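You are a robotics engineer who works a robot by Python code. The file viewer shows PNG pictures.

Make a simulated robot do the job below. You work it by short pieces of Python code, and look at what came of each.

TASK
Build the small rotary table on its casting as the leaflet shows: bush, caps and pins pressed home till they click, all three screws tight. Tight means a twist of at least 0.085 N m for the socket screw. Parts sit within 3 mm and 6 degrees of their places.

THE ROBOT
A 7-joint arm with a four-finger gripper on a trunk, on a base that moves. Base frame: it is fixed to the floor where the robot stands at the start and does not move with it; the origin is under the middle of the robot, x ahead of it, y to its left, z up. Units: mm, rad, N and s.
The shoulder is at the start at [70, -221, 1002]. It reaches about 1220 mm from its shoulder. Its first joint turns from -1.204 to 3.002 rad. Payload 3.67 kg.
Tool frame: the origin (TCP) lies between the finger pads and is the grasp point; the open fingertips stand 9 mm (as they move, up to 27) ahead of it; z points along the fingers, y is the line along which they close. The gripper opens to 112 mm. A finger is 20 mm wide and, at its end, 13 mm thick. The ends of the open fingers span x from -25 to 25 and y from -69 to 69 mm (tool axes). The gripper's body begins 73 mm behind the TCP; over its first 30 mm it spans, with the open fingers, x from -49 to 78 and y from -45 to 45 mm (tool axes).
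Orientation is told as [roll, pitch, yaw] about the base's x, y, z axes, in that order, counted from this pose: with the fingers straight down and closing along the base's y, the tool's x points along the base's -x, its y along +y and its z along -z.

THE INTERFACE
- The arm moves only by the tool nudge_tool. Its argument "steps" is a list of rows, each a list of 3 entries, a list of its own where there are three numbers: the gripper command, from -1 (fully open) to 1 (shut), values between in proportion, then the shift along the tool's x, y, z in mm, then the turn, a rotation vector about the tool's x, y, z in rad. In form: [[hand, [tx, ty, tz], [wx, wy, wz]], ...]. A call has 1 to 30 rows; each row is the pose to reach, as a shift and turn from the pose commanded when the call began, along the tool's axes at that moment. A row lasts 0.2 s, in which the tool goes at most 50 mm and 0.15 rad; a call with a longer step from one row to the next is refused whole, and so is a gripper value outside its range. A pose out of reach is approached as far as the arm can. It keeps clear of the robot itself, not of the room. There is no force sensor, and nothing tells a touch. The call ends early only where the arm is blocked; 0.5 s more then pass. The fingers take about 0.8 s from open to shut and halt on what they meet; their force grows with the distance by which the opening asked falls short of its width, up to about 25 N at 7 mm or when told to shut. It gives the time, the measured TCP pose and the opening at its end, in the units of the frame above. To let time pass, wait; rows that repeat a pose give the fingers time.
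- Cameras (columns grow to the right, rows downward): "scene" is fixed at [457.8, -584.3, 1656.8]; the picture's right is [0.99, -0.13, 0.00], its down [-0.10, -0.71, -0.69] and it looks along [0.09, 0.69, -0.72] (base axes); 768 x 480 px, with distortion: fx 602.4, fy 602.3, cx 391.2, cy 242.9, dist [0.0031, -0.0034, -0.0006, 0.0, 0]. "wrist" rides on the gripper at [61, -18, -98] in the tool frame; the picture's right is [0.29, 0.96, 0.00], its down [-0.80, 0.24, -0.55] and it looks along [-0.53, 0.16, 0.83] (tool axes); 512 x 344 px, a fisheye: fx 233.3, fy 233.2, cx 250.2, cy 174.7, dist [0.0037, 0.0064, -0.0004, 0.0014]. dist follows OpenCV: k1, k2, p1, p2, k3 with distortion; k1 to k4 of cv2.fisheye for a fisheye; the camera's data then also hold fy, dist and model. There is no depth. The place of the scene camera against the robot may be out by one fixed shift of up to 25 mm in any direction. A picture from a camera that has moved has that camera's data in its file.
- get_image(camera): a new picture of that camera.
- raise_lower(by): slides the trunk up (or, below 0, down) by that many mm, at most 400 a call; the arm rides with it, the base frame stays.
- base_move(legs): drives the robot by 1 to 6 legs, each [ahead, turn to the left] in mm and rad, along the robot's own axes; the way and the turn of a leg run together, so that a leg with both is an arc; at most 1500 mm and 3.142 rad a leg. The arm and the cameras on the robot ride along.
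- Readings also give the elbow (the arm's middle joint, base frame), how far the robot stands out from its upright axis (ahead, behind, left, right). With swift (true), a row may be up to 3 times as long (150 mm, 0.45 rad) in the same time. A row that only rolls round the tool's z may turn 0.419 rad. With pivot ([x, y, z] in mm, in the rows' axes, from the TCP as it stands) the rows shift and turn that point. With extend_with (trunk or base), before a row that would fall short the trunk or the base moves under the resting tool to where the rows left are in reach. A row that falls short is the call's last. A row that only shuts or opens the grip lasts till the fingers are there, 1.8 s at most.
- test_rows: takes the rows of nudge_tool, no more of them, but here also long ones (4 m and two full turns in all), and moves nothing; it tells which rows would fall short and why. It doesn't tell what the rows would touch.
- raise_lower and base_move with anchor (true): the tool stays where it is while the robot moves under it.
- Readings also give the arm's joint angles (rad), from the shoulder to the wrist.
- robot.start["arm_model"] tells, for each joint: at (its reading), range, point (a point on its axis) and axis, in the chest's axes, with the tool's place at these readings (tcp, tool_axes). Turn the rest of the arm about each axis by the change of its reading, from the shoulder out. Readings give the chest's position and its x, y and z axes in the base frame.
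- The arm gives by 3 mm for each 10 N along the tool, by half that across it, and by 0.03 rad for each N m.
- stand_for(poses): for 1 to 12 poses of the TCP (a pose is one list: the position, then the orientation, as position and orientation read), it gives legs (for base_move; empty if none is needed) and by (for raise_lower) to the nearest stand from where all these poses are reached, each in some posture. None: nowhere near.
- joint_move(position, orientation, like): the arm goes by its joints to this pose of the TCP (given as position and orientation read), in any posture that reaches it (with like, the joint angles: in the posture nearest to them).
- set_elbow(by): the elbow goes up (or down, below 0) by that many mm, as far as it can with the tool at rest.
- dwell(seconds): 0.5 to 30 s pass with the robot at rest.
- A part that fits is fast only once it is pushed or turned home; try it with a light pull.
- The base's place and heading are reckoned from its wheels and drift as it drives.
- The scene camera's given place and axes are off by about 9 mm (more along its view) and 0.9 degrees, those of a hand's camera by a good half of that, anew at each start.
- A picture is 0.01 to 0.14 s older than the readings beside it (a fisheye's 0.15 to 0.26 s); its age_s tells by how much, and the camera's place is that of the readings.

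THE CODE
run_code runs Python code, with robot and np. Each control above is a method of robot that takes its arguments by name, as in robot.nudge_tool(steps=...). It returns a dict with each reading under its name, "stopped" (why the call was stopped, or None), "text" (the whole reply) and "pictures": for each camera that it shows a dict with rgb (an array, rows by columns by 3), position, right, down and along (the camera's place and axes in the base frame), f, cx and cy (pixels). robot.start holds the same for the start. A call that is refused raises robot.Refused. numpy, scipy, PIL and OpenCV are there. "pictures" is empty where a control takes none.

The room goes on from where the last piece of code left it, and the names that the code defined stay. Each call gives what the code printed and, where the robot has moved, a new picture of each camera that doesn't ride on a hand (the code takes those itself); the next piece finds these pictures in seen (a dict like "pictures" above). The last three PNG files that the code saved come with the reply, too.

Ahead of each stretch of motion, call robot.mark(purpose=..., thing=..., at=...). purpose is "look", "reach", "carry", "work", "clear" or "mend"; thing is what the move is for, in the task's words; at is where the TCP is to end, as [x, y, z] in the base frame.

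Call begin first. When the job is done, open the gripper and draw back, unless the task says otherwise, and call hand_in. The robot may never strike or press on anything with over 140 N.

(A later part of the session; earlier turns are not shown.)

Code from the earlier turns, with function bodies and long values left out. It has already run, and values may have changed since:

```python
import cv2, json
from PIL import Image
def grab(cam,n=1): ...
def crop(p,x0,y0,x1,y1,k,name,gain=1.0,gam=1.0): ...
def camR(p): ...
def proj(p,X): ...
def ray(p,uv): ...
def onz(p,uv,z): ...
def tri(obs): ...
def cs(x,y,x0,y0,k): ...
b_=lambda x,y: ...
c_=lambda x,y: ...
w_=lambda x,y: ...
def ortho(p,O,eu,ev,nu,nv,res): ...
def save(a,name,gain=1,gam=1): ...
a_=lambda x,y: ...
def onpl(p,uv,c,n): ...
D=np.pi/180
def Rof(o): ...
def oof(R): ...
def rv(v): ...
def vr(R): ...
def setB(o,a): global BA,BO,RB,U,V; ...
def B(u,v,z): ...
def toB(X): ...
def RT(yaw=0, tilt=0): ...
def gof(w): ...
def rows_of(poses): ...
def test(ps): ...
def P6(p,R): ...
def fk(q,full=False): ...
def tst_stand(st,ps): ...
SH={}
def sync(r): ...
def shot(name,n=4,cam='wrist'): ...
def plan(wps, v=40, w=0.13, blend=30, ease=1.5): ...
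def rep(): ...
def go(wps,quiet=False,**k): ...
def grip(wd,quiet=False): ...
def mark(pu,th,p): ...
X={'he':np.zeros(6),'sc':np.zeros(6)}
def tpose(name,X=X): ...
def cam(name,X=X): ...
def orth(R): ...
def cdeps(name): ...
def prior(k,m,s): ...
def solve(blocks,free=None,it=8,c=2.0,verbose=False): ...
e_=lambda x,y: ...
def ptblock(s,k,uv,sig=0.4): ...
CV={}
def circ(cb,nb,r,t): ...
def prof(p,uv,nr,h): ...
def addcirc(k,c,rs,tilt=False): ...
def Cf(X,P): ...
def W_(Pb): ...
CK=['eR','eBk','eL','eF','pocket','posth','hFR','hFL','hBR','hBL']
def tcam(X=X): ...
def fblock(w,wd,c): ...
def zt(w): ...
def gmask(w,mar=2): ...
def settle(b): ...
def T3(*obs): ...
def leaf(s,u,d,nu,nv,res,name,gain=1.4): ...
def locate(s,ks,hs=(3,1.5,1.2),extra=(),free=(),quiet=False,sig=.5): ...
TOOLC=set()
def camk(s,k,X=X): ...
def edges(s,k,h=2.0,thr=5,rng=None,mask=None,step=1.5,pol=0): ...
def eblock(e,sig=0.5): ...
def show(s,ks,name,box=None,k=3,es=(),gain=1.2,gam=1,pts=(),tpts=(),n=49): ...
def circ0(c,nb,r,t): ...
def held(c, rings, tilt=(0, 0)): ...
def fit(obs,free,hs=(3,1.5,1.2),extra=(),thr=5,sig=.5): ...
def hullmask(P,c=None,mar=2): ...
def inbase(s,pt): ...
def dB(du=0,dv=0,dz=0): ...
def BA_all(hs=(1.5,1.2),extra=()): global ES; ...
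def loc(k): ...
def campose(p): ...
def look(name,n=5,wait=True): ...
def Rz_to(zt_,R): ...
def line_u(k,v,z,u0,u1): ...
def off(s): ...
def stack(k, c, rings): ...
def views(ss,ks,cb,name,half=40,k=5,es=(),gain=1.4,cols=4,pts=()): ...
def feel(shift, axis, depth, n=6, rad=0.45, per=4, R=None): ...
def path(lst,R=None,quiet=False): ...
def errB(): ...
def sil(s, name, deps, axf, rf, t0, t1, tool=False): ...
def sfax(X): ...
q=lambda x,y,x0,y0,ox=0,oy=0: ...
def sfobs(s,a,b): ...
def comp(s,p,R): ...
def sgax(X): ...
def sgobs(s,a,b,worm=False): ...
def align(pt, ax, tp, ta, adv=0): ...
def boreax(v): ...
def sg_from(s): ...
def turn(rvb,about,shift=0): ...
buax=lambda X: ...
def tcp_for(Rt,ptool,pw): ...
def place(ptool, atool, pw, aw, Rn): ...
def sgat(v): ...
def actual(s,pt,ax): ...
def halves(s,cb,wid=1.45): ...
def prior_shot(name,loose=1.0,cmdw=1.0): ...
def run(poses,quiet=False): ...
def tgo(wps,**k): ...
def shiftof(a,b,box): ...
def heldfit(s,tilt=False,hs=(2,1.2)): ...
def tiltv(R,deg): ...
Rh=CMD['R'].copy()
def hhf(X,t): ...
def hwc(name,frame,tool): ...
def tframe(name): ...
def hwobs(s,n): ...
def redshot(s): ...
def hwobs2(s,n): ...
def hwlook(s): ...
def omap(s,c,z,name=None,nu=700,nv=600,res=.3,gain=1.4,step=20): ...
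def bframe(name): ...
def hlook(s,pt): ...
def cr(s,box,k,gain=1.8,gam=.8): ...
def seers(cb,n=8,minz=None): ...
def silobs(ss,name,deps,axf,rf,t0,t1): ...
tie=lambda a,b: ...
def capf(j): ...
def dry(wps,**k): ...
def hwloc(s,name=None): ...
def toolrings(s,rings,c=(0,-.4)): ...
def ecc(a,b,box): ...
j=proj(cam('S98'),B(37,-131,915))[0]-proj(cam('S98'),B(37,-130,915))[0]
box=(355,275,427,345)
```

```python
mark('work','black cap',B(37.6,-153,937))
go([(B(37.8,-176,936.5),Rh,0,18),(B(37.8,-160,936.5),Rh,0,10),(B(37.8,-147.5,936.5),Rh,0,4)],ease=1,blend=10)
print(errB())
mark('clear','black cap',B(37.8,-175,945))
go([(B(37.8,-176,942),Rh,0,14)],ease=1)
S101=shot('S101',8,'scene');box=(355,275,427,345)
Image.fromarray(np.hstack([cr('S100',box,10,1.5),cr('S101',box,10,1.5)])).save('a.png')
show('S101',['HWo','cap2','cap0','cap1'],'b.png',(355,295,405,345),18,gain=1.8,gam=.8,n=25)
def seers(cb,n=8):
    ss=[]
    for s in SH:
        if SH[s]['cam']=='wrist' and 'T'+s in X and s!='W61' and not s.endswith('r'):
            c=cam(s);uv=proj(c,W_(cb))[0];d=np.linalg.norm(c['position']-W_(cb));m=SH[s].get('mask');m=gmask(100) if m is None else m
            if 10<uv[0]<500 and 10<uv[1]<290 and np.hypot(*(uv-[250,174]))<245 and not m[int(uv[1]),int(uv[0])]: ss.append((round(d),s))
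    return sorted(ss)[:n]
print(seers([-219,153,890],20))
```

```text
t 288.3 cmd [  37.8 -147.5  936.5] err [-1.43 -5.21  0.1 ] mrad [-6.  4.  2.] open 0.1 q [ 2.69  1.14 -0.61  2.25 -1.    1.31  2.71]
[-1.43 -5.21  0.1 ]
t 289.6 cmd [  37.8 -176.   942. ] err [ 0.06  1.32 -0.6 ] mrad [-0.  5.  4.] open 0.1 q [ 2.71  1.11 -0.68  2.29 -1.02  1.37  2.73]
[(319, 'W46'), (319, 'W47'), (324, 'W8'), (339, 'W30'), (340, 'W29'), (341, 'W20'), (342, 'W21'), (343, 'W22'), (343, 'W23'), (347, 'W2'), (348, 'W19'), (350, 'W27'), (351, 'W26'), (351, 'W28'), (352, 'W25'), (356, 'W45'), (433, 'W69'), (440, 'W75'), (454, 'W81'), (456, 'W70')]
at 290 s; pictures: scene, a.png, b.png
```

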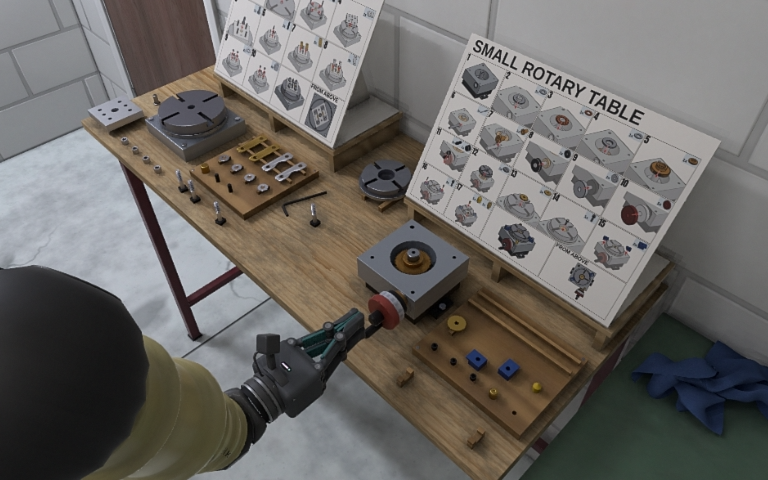

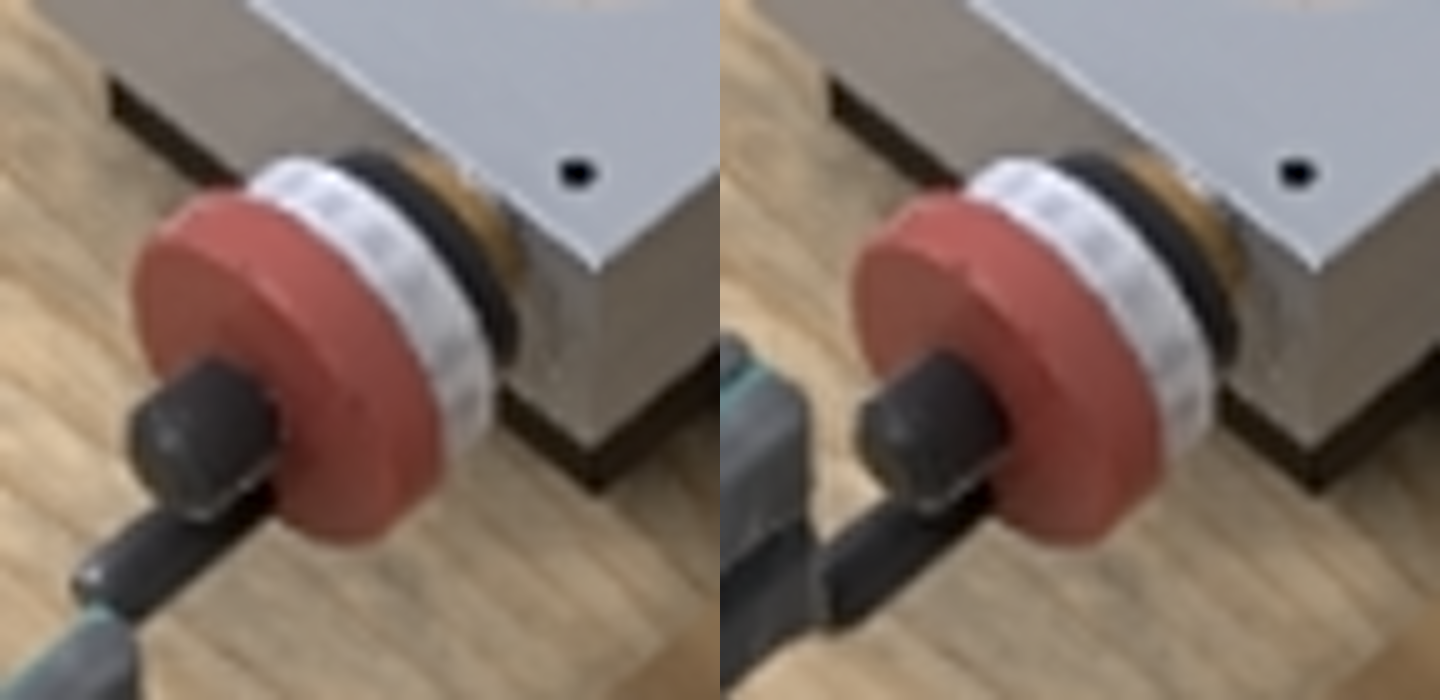

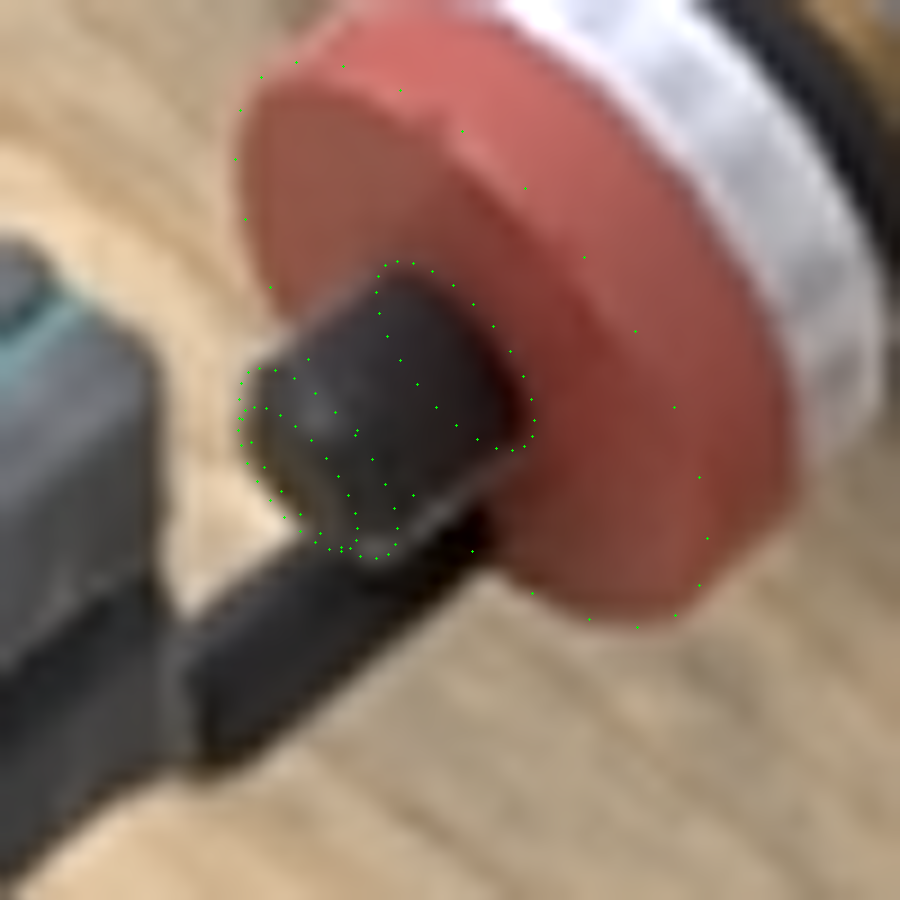

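```python
cb=[-219,153,885]
views(['W46','W8','W30','W20','W2','W45','W70','S101'],[],cb,'a.png',half=48,k=4,cols=4,gain=1.7)
Image.fromarray(np.hstack([omap('S101',(-219,153),894,nu=640,nv=640,res=.4),omap('W2',(-219,153),894,nu=640,nv=640,res=.4)])).save('b.png')
Image.fromarray(cr('W71',(170,0,420,130),6,1.6)).save('c.png')
```

```text
at 290 s; pictures: a.png, b.png, c.png
```

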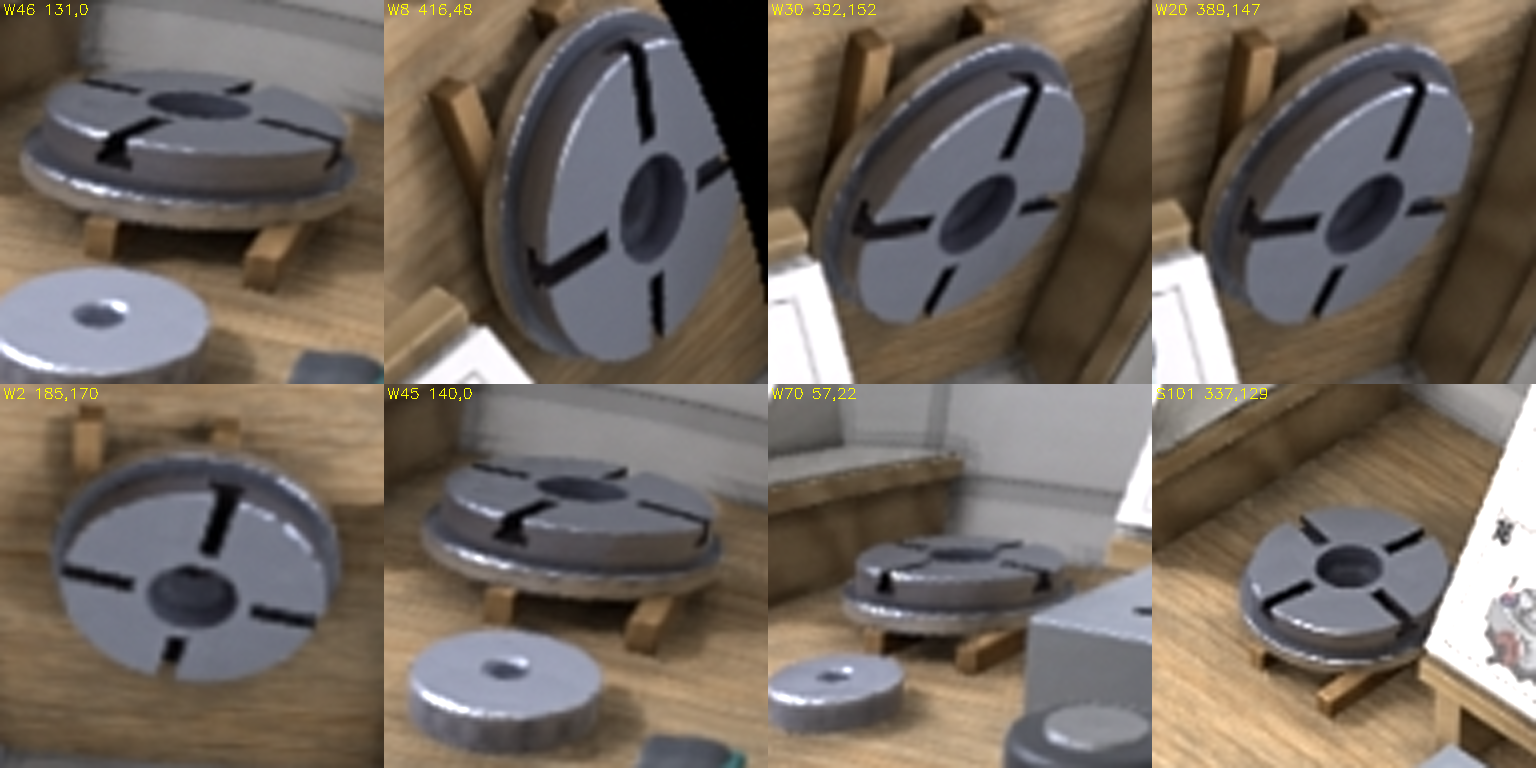

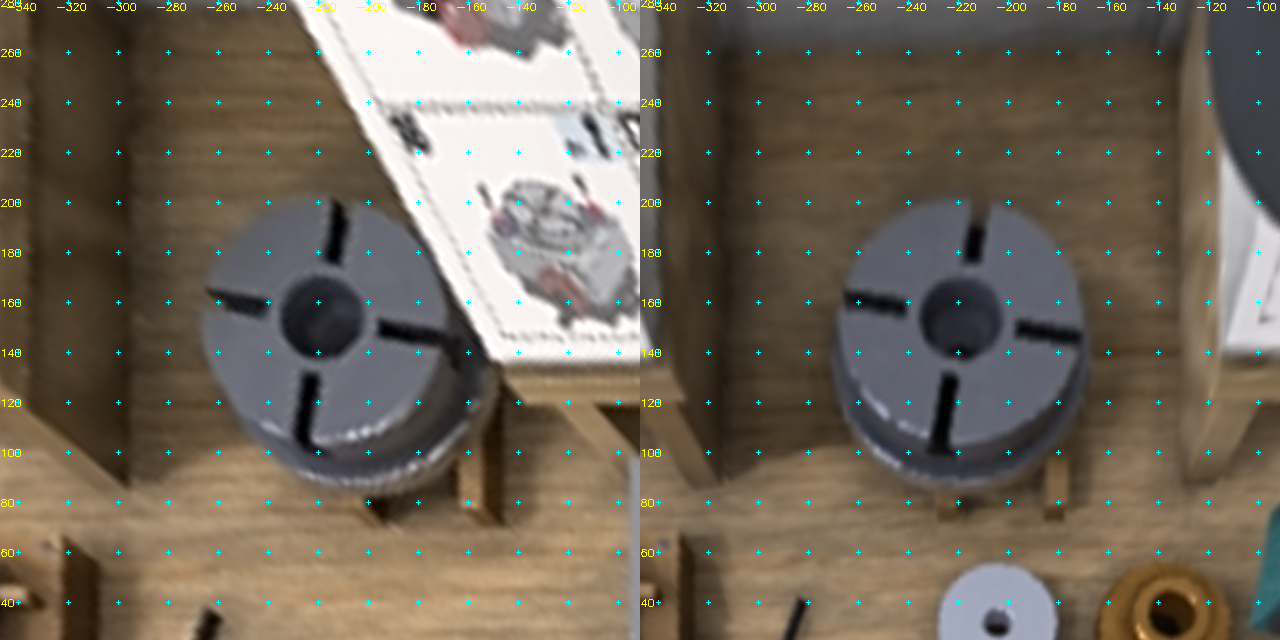

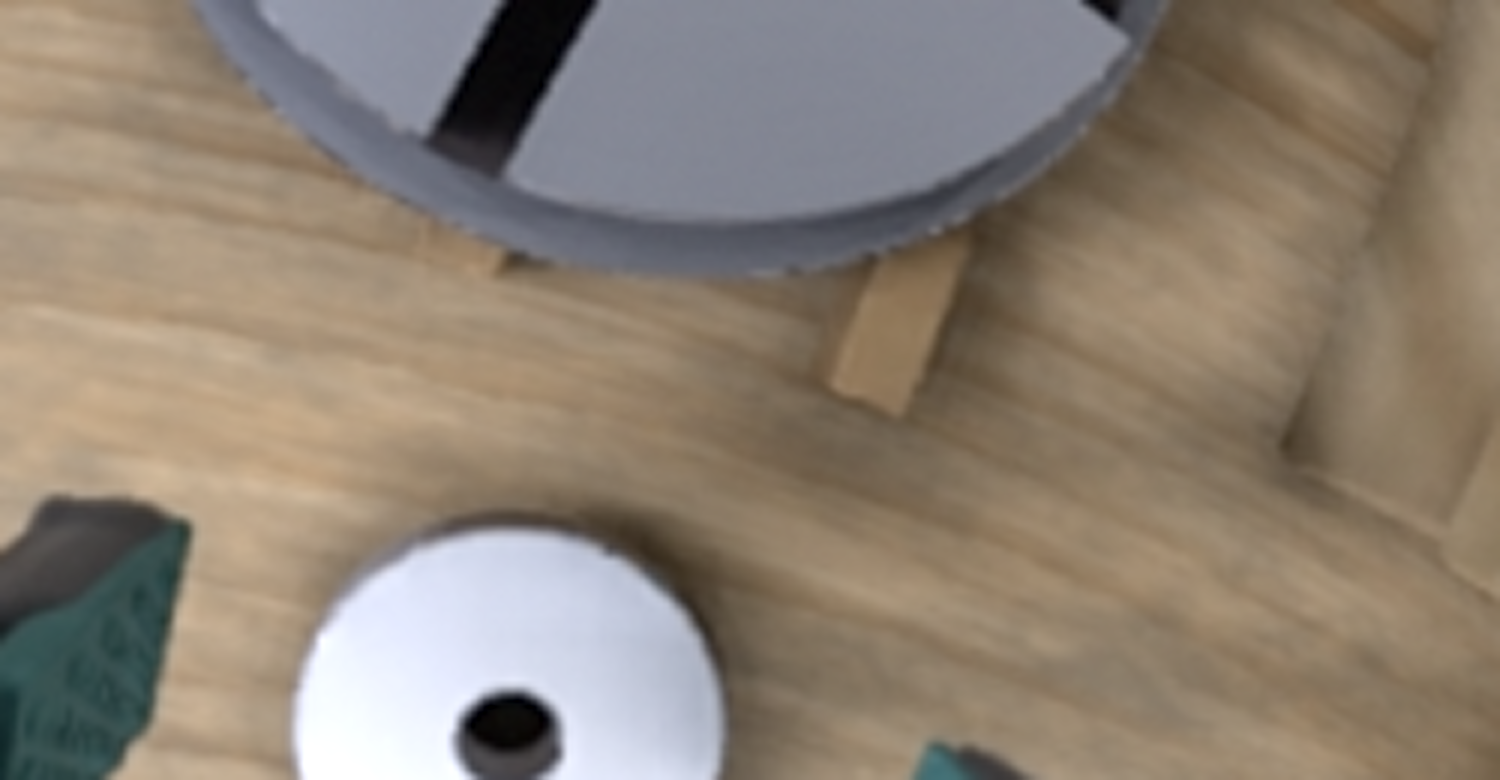

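```python
kt=stack('TB',(-219,154),[(48.5,894),(16.4,894),(55,878),(55,870),(48.5,878),(16.4,884),(10.4,884)])
X['TBa']=np.array([-9.5,3.3])
def slotc(name,cf,zf,af,tool=False):
    ks=[]
    for i in range(4):
        for sg in (1,-1):
            def fn(X,t,i=i,sg=sg):
                a=af(X)*D+i*np.pi/2;e=np.array([np.cos(a),np.sin(a),0]);n=np.array([-e[1],e[0],0]);P=np.r_[cf(X),zf(X)]+(25+t[:,None]*20)*e+sg*X['TBa'][1]*n
                return P if tool else W_(P)
            k=f'{name}{i}{sg:+d}';CV[k]=(['TB','TB_0','TBa','H','Hs'] if tool else ['TB','TB_0','TBa'],fn,False);ks.append(k)
            if tool: TOOLC.add(k)
    return ks
ksl=slotc('sl',lambda X:X['TB'],lambda X:X['TB_0'][1],lambda X:X['TBa'][0])
SS=['W46','W8','W30','W20','W2','W45','W70','S101']
ob=[]
for s in SS:
    SH[s].pop('hmask',None)
    near,far=halves(s,X['TB'],1.1)
    ob+=[(s,'TB_0',far),(s,'TB_1'),(s,'TB_3',near)]+[(s,k) for k in ksl if s in('W2','W8','W30','S101')]
ob+=[('W71','TB_0',(-2.3,-.6)),('W71','TB_2',(-2.6,-.3))]
es=fit(ob,['TB','TB_0','TB_1','TB_3','TB_2','TBa'],hs=(2.5,1.5,1.2),thr=3,extra=[(['TB_0','TB_1'],lambda X:np.array([(X['TB_0'][1]-X['TB_1'][1])/.02]),False),tie('TB_2','TB_3'),prior('TB_2',[55,878],[3,1])])
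views(SS,kt[:4]+kt[5:],cb,'a.png',half=48,k=4,cols=4,gain=1.7,es=es)
show('W71',kt,'c.png',(170,0,420,130),6,gain=1.6,es=es)
```

```text
fit res 0.225 {'TB': ([-219.21, 154.08], [0.06, 0.09]), 'TB_0': ([48.27, 894.01], [0.09, 0.07]), 'TB_1': ([16.56, 894.01], [0.08, 0.07]), 'TB_3': ([54.49, 871.94], [0.1, 0.08]), 'TBa': ([-9.8, 3.42], [0.12, 0.07]), 'TB_2': ([54.49, 879.99], [0.1, 0.55])}
at 290 s; pictures: a.png, c.png
```

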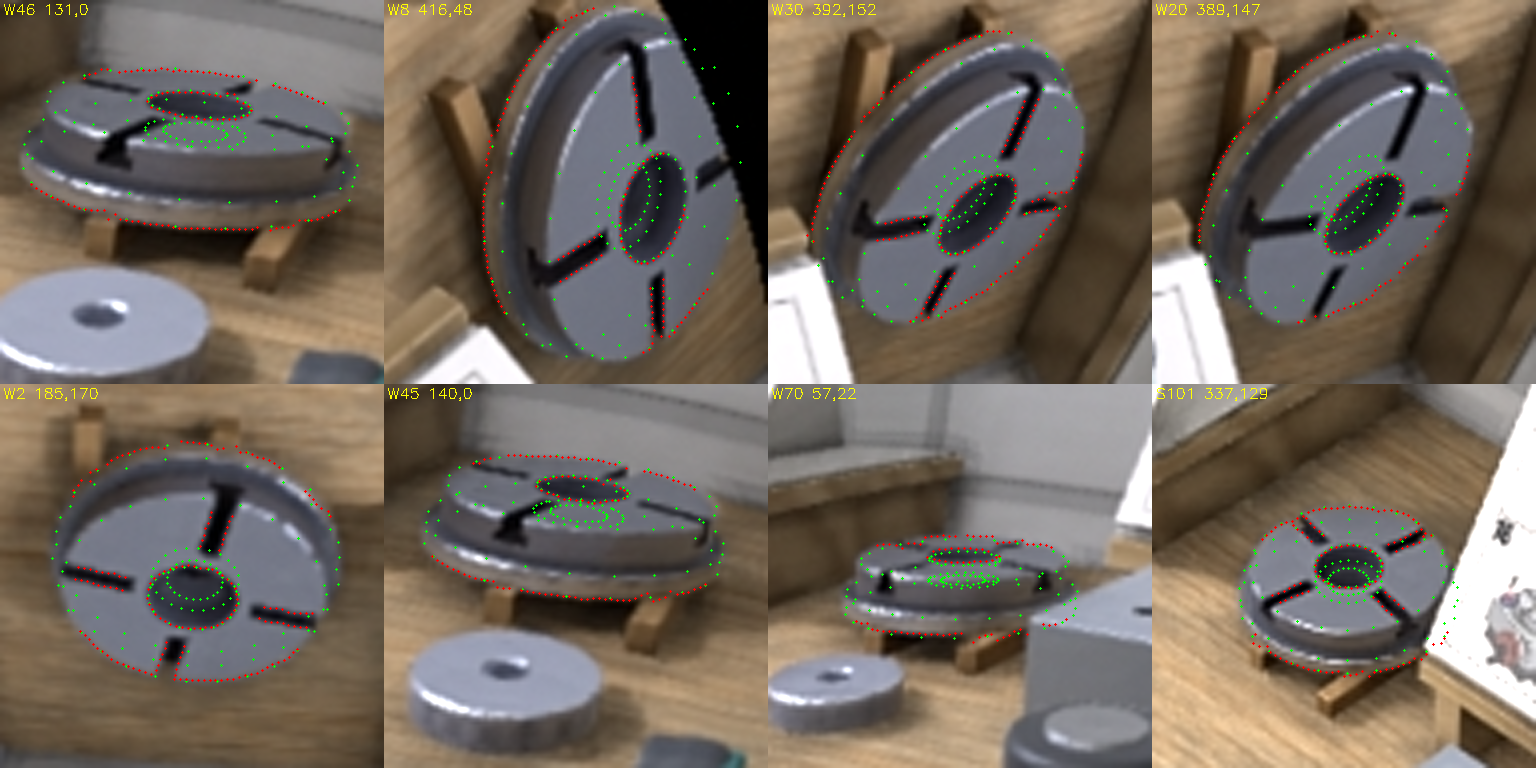

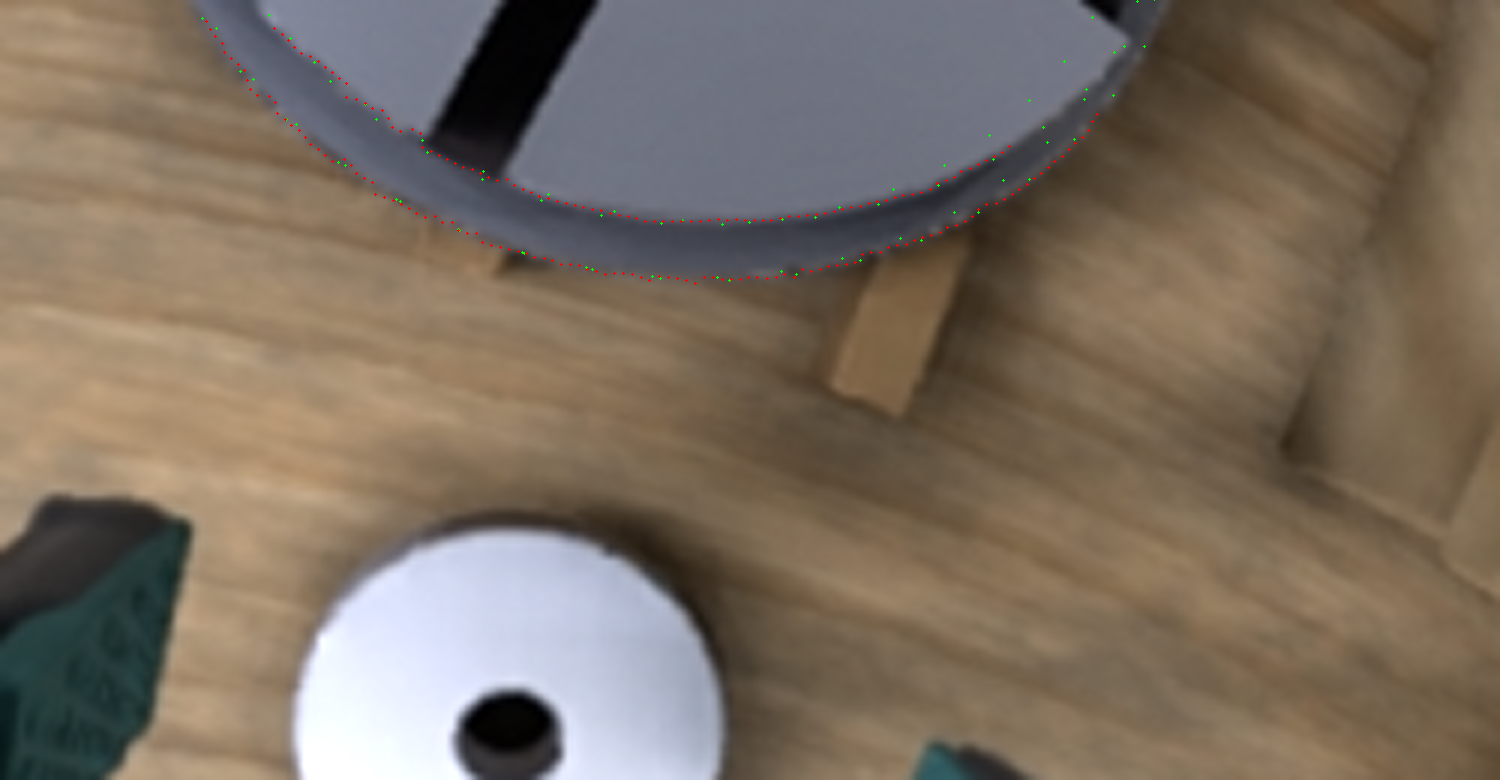

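```python
Rtb=RT(-54.8,0)
mark('reach','slotted table',B(-219.2,154.1,897))
tgo([(B(15,-178,985),tiltv(RT(185),68),112),(B(-140,-50,1030),tiltv(RT(-125),18),112),(B(-218,90,1005),RT(-62),112),(B(-218,152.5,975),Rtb,112),(B(-218,152.5,935),Rtb,112,22)],v=45,w=.14,blend=35)
W102=look('W102')
es=locate('W102',['TB_0','TB_1']+ksl)
show('W102',kt+ksl,'a.png',k=3,es=es,gain=1.6)
t,R=tpose('W102');print('table in tool',R.T@(B(*X['TB'],894)-t))
```

```text
t 294.9 cmd [-218.   152.5  935. ] err [-1.93  1.51 -0.5 ] mrad [-1.  3.  0.] open 111.5 q [ 2.11  0.47  0.42  1.37 -0.76 -0.95  1.37]
W102 tcp [-218.08  153.7   932.91] d [-0.08  1.2  -2.09] mrad [0.   3.72 1.37] sd [0.05 0.06 0.08 1.18 1.18 0.76] res 0.2627683770127896
table in tool [ 0.58  0.88 38.92]
at 295 s; pictures: scene, a.png
```

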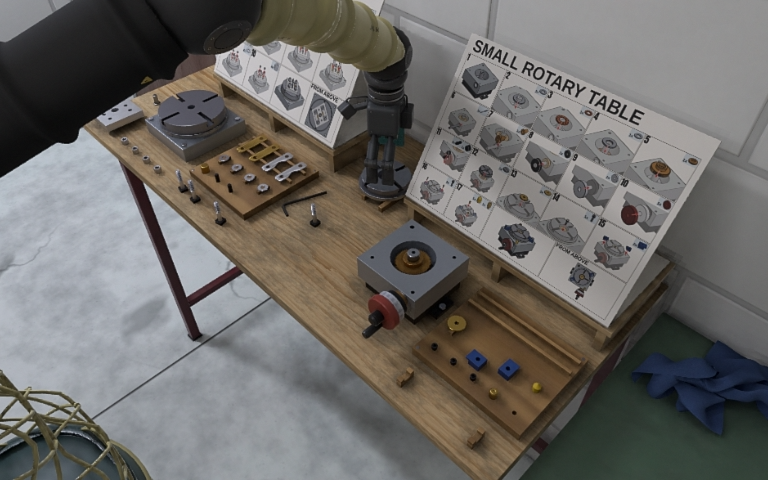

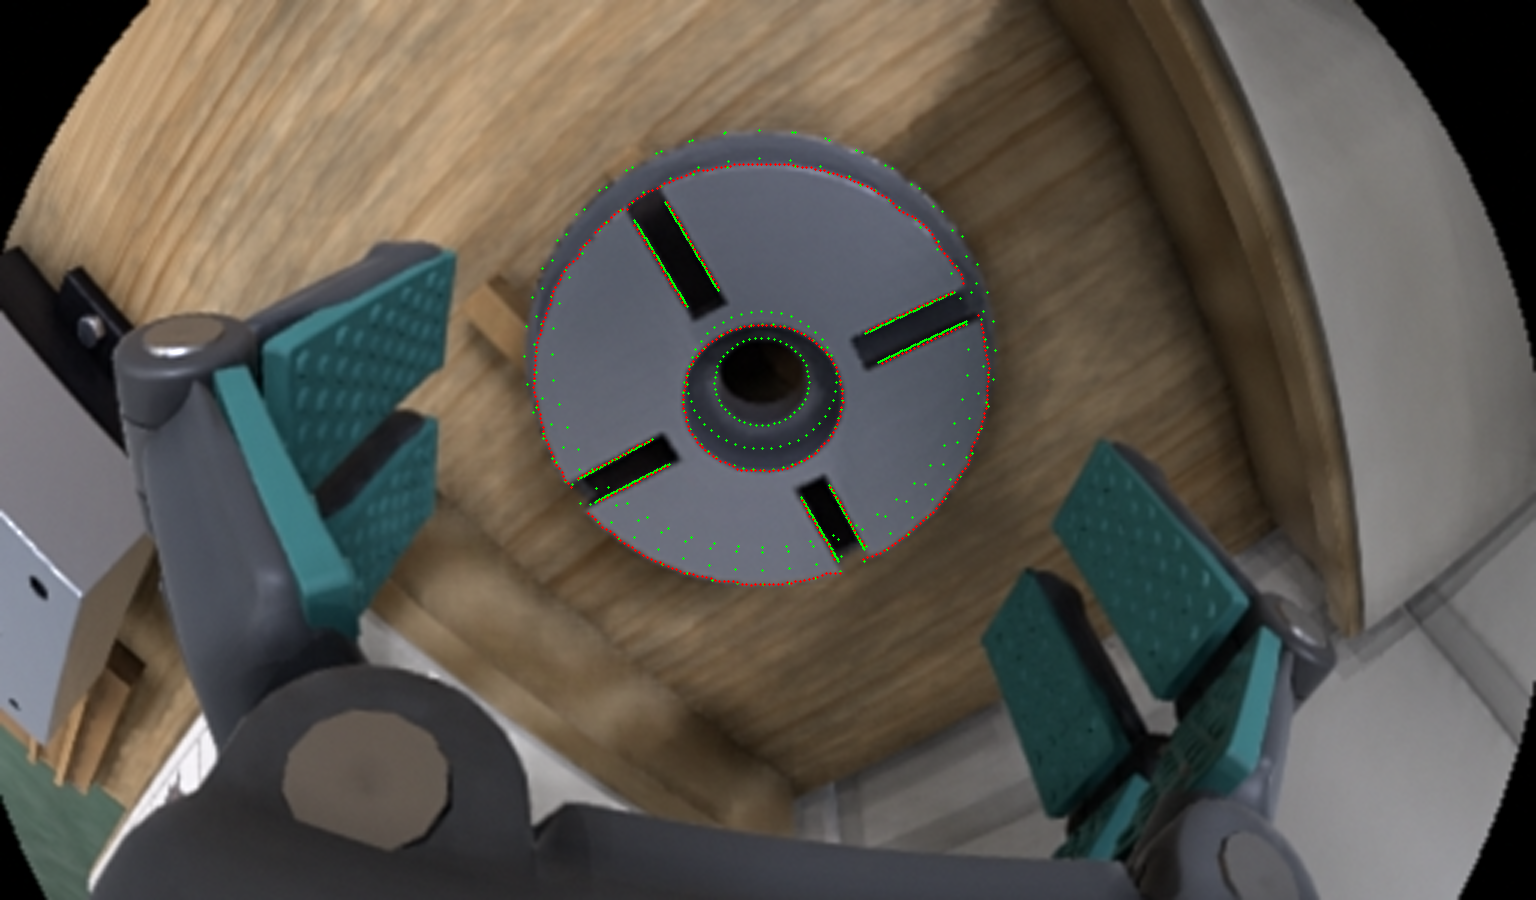

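```python
go([(dB(-.8,1.1,-36.8),Rtb,112,16)],ease=1.5)
grip(0)
def tbheld():
    X['Hs']=np.array([45.]);k=held([0,-.4,3.5],[(16.6,0),(48.6,0),(54.6,15),(10.4,11),(10.4,22.5)])
    return k+slotc('hsl',lambda X:X['H'][:2],lambda X:X['H'][2],lambda X:X['Hs'][0],True)
kh=tbheld()
def tbfit(s,tilt=False):
    SH[s]['tmask']=gmask(SH[s]['open'],1)
    return fit([(s,k) for k in ['H0','H1']+kh[5:]],['H','Hs']+(['Hn'] if tilt else []),hs=(3,1.5,1.2),thr=3)
W103=look('W103');es=tbfit('W103')
mark('carry','slotted table',B(-0.7,1.5,962))
path([(0,0,3),(0,0,7),(0,0,12),(0,0,16)])
W104=look('W104');es=tbfit('W104')
show('W104',kh,'a.png',k=3,es=es,gain=1.6)
```

```text
t 296.6 cmd [-218.8  153.6  898.2] err [-1.04  1.99  1.  ] mrad [-1.  3.  0.] open 111.5 q [ 2.06  0.47  0.42  1.36 -0.78 -0.91  1.38]
t 297.8 cmd [-218.8  153.6  898.2] err [-1.7   1.62  1.4 ] mrad [-3.  2.  0.] open 96.6 q [ 2.06  0.47  0.42  1.36 -0.77 -0.91  1.37]
fit res 0.378 {'H': ([-0.51, -0.49, 4.66], [0.03, 0.03, 0.06]), 'Hs': ([45.17], [0.04])}
t 300.2 cmd [-218.8  153.6  914.2] err [-1.29  1.17  0.6 ] mrad [-6.  5.  0.] open 96.6 q [ 2.08  0.47  0.43  1.37 -0.78 -0.93  1.38]
fit res 0.354 {'H': ([-0.49, -0.49, 4.64], [0.03, 0.03, 0.05]), 'Hs': ([45.14], [0.04])}
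at 301 s; pictures: scene, a.png
```

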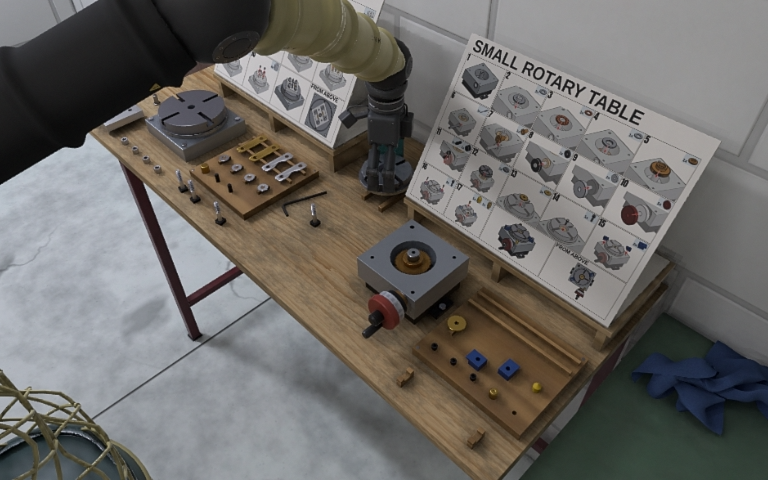

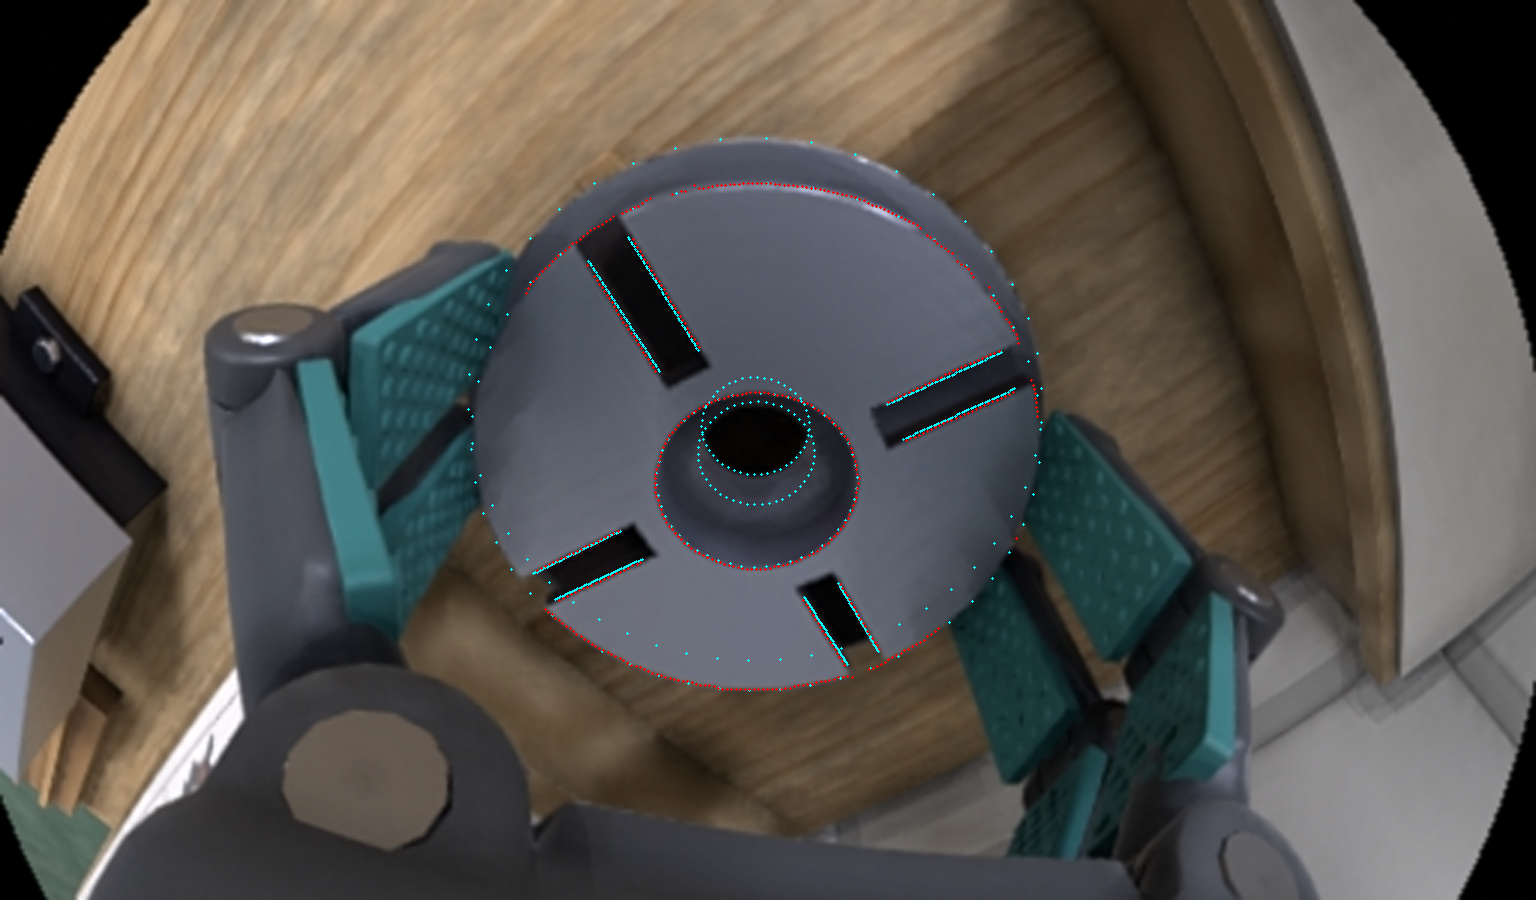

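```python
Rtb2=RT(-44.7,0)
tgo([(B(-218.8,145,975),Rtb,None,25),(B(-195,50,996),RT(-51)),(B(-35,0,996),Rtb2),(B(0,0,992),Rtb2,None,20),(B(0,0,978),Rtb2,None,10)],v=38,w=.13,blend=30)
W105=look('W105');es=tbfit('W105')
def tbloc(s):
    tt=np.linspace(0,6.28,60);SH[s]['hmask']=SH[s]['mask']|hullmask(np.vstack([CV[k][1](X,tt) for k in ('H1','H2')]+[circ0(X['H']+[0,0,22.5],[0,0,1],54.6,tt)]),mar=3)
    es=locate(s,CK+['vFL','bw0','c10'])
    print('hole bottom',inbase(s,X['H']+[0,0,22.5]),'post',X['C'],X['Cpost']);return es
es+=tbloc('W105')
show('W105',kh[:5]+CK+['posto'],'a.png',k=3,es=es,gain=1.6)
show('W105',['H3','H4','posto','posth'],'b.png',(215,115,290,195),11,gain=2,gam=.7,n=33)
```

```text
t 304.6 cmd [  0.   0. 978.] err [-2.78  2.    0.1 ] mrad [ 1.  5. -0.] open 96.6 q [ 2.49  0.86  0.16  1.7  -0.99 -0.97  1.11]
fit res 0.328 {'H': ([-0.41, -0.48, 4.41], [0.03, 0.03, 0.06]), 'Hs': ([45.21], [0.04])}
W105 tcp [ -1.52   1.15 978.87] d [-1.52  1.15  0.87] mrad [1.07 4.98 3.93] sd [0.11 0.1  0.38 1.34 1.32 0.81] res 0.21104143370156847
hole bottom [ -1.03   1.14 951.95] post [ -0.71   1.5  935.31   2.34] [12.2   3.01  8.7 ]
at 305 s; pictures: scene, a.png, b.png
```

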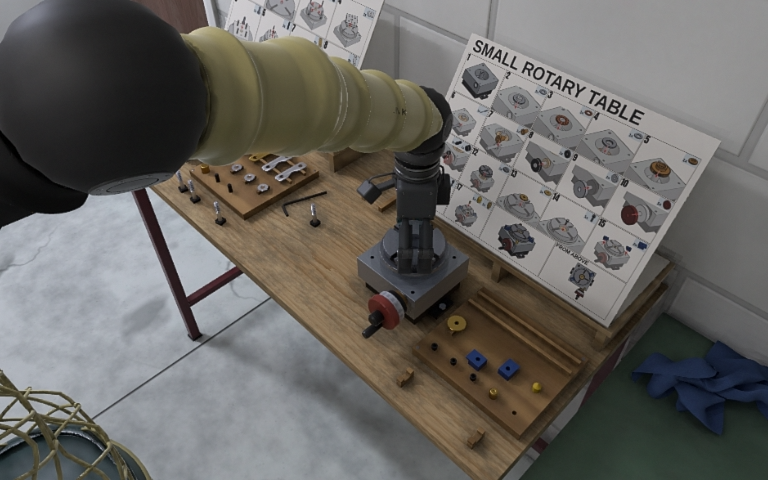

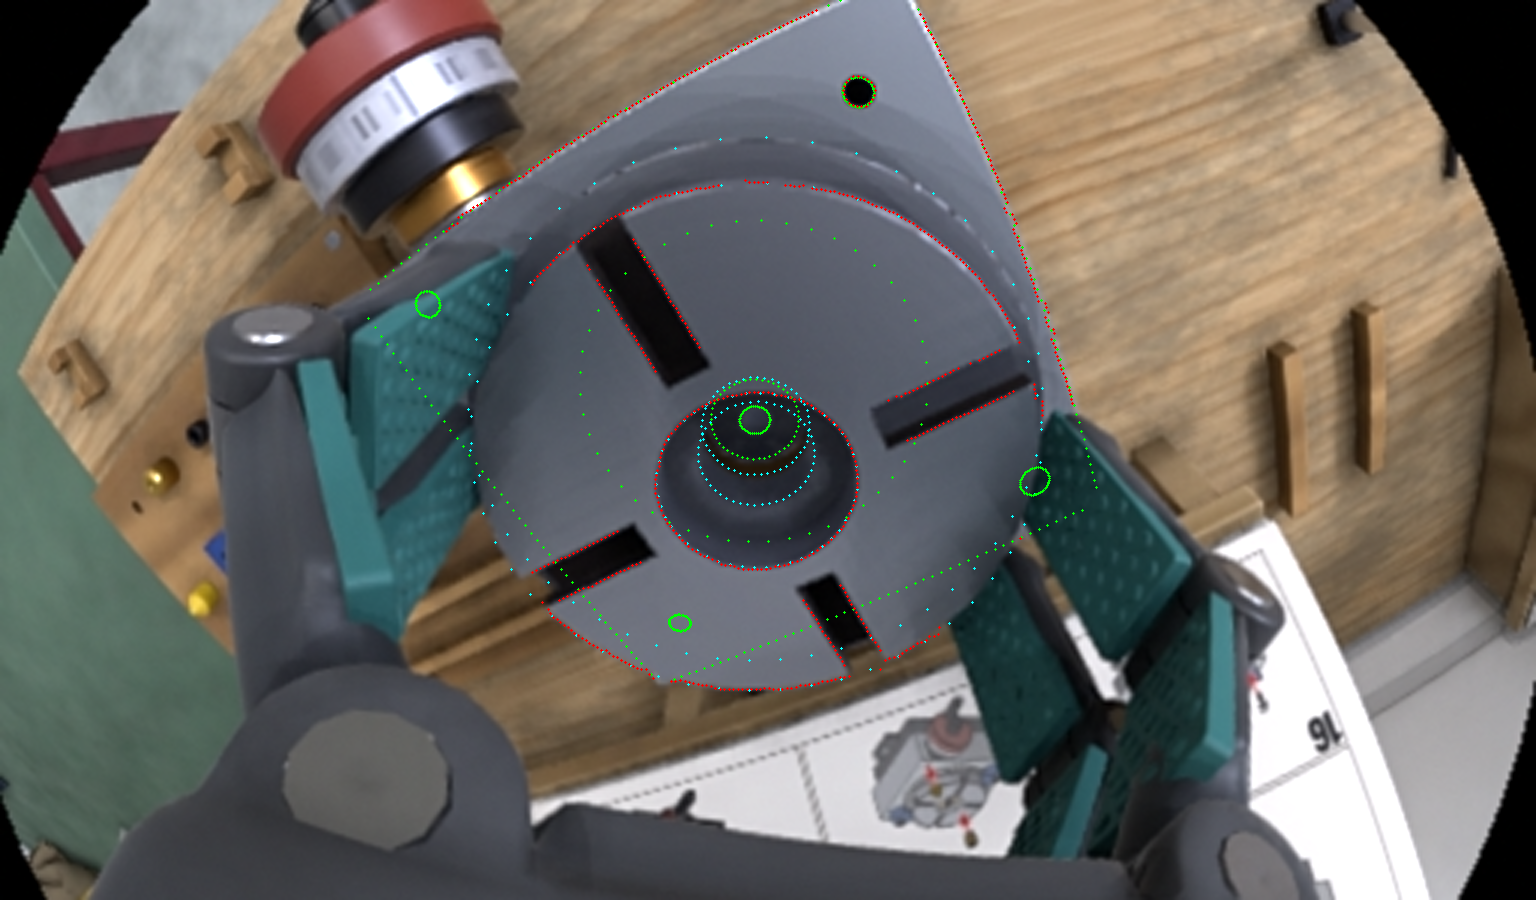

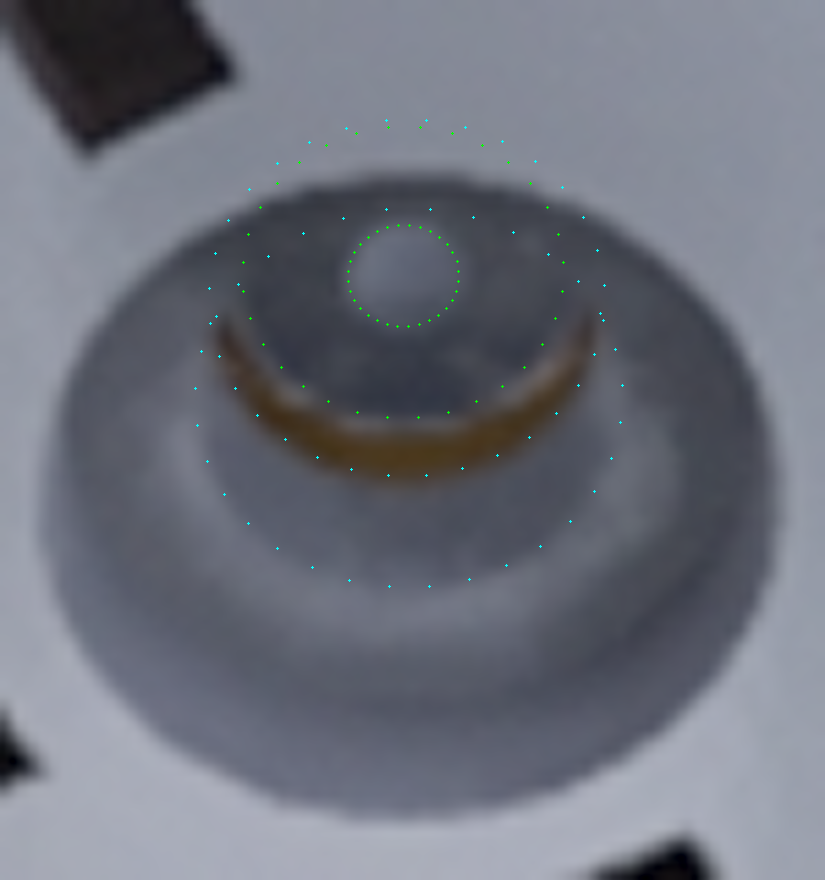

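```python
path([(.3,.25,-2),(.3,.25,-4),(.3,.25,-6),(.3,.25,-8.5)])
W106=look('W106');es=tbfit('W106');es+=tbloc('W106')
show('W106',['H3','H4','posto','posth'],'b.png',(215,115,290,195),11,gain=2,gam=.7,n=33)
Image.fromarray(cr('W105',(80,0,200,100),9,1.3,.9)).save('a.png')
```

```text
t 306.2 cmd [  0.3    0.25 969.5 ] err [-1.63  1.5   5.3 ] mrad [ 2.  4. -0.] open 96.6 q [ 2.48  0.85  0.16  1.7  -0.99 -0.96  1.11]
fit res 0.269 {'H': ([-0.65, -0.41, 4.72], [0.03, 0.03, 0.06]), 'Hs': ([45.29], [0.04])}
W106 tcp [ -0.61   1.41 974.13] d [-0.91  1.16  4.63] mrad [1.21 4.46 1.47] sd [0.11 0.1  0.36 1.34 1.32 0.82] res 0.14083858205285096
hole bottom [  0.01   1.62 946.91] post [ -0.71   1.5  935.31   2.34] [12.2   3.01  8.7 ]
at 307 s; pictures: scene, b.png, a.png
```

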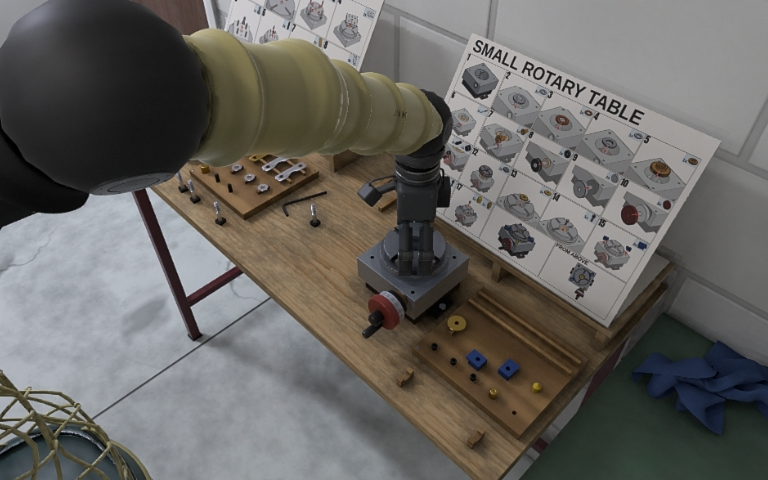

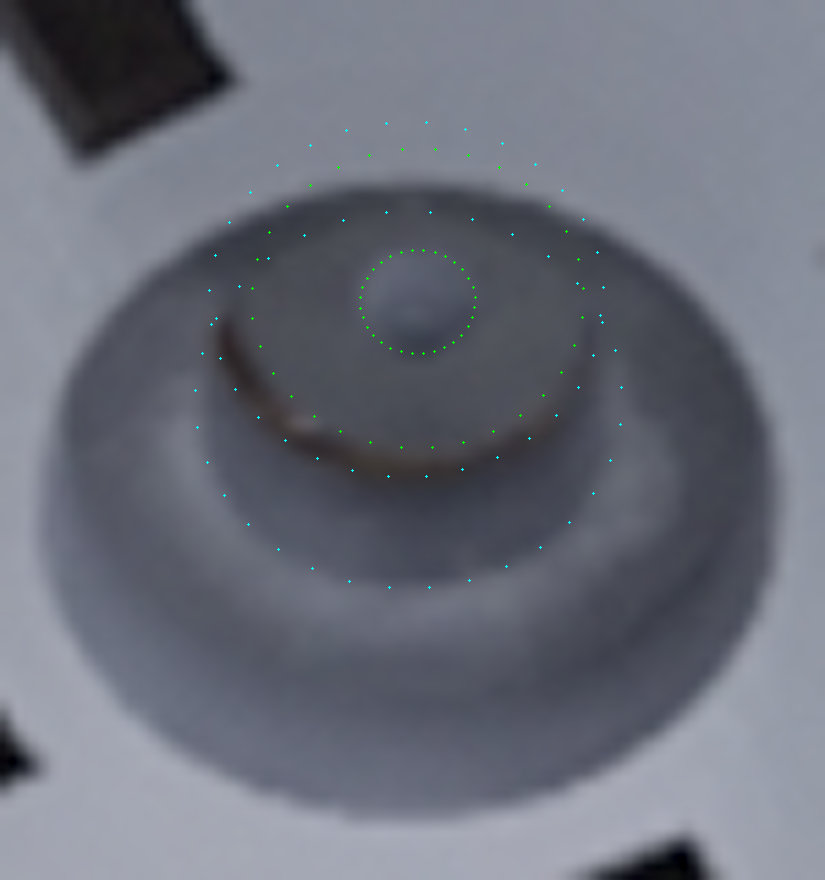

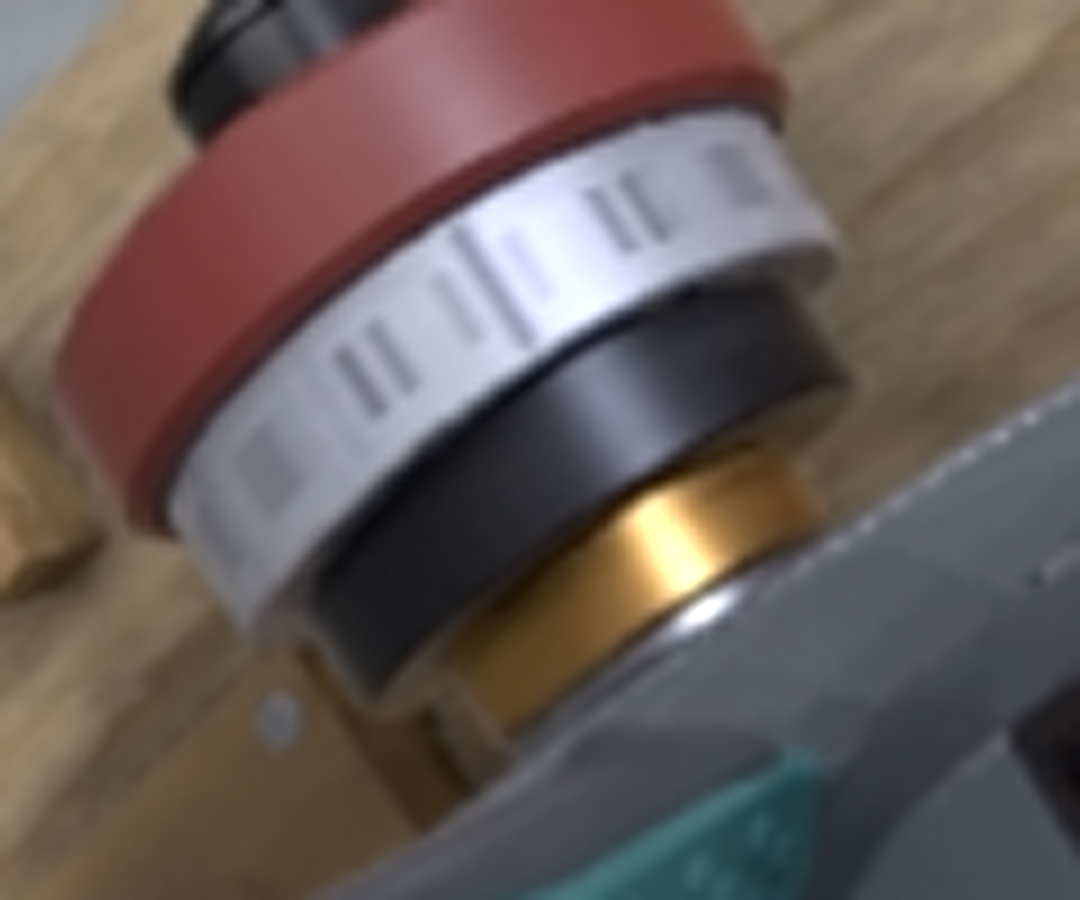

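```python
mark('mend','slotted table',B(-0.7,1.5,970))
path([(-.4,0,3),(-1.0,0,2.8),(-.9,0,1.5),(-.7,0,0)])
W107=look('W107');es=tbfit('W107');es+=tbloc('W107')
show('W107',['H3','H4','posto','posth'],'b.png',(215,115,290,195),11,gain=2,gam=.7,n=33)
```

```text
t 307.7 cmd [ -0.4    0.25 969.5 ] err [-0.24  1.08 -1.1 ] mrad [-1.  6. -0.] open 96.6 q [ 2.48  0.86  0.17  1.7  -1.   -0.96  1.11]
fit res 0.314 {'H': ([-0.72, -0.38, 4.99], [0.03, 0.03, 0.06]), 'Hs': ([45.29], [0.04])}
W107 tcp [ -1.31   1.09 969.45] d [-0.91  0.84 -0.05] mrad [-1.23  5.79  1.65] sd [0.09 0.08 0.2  1.33 1.27 0.79] res 0.14290820449804006
hole bottom [ -0.7    1.31 941.95] post [ -0.71   1.5  935.31   2.34] [12.2   3.01  8.7 ]
at 308 s; pictures: scene, b.png
```

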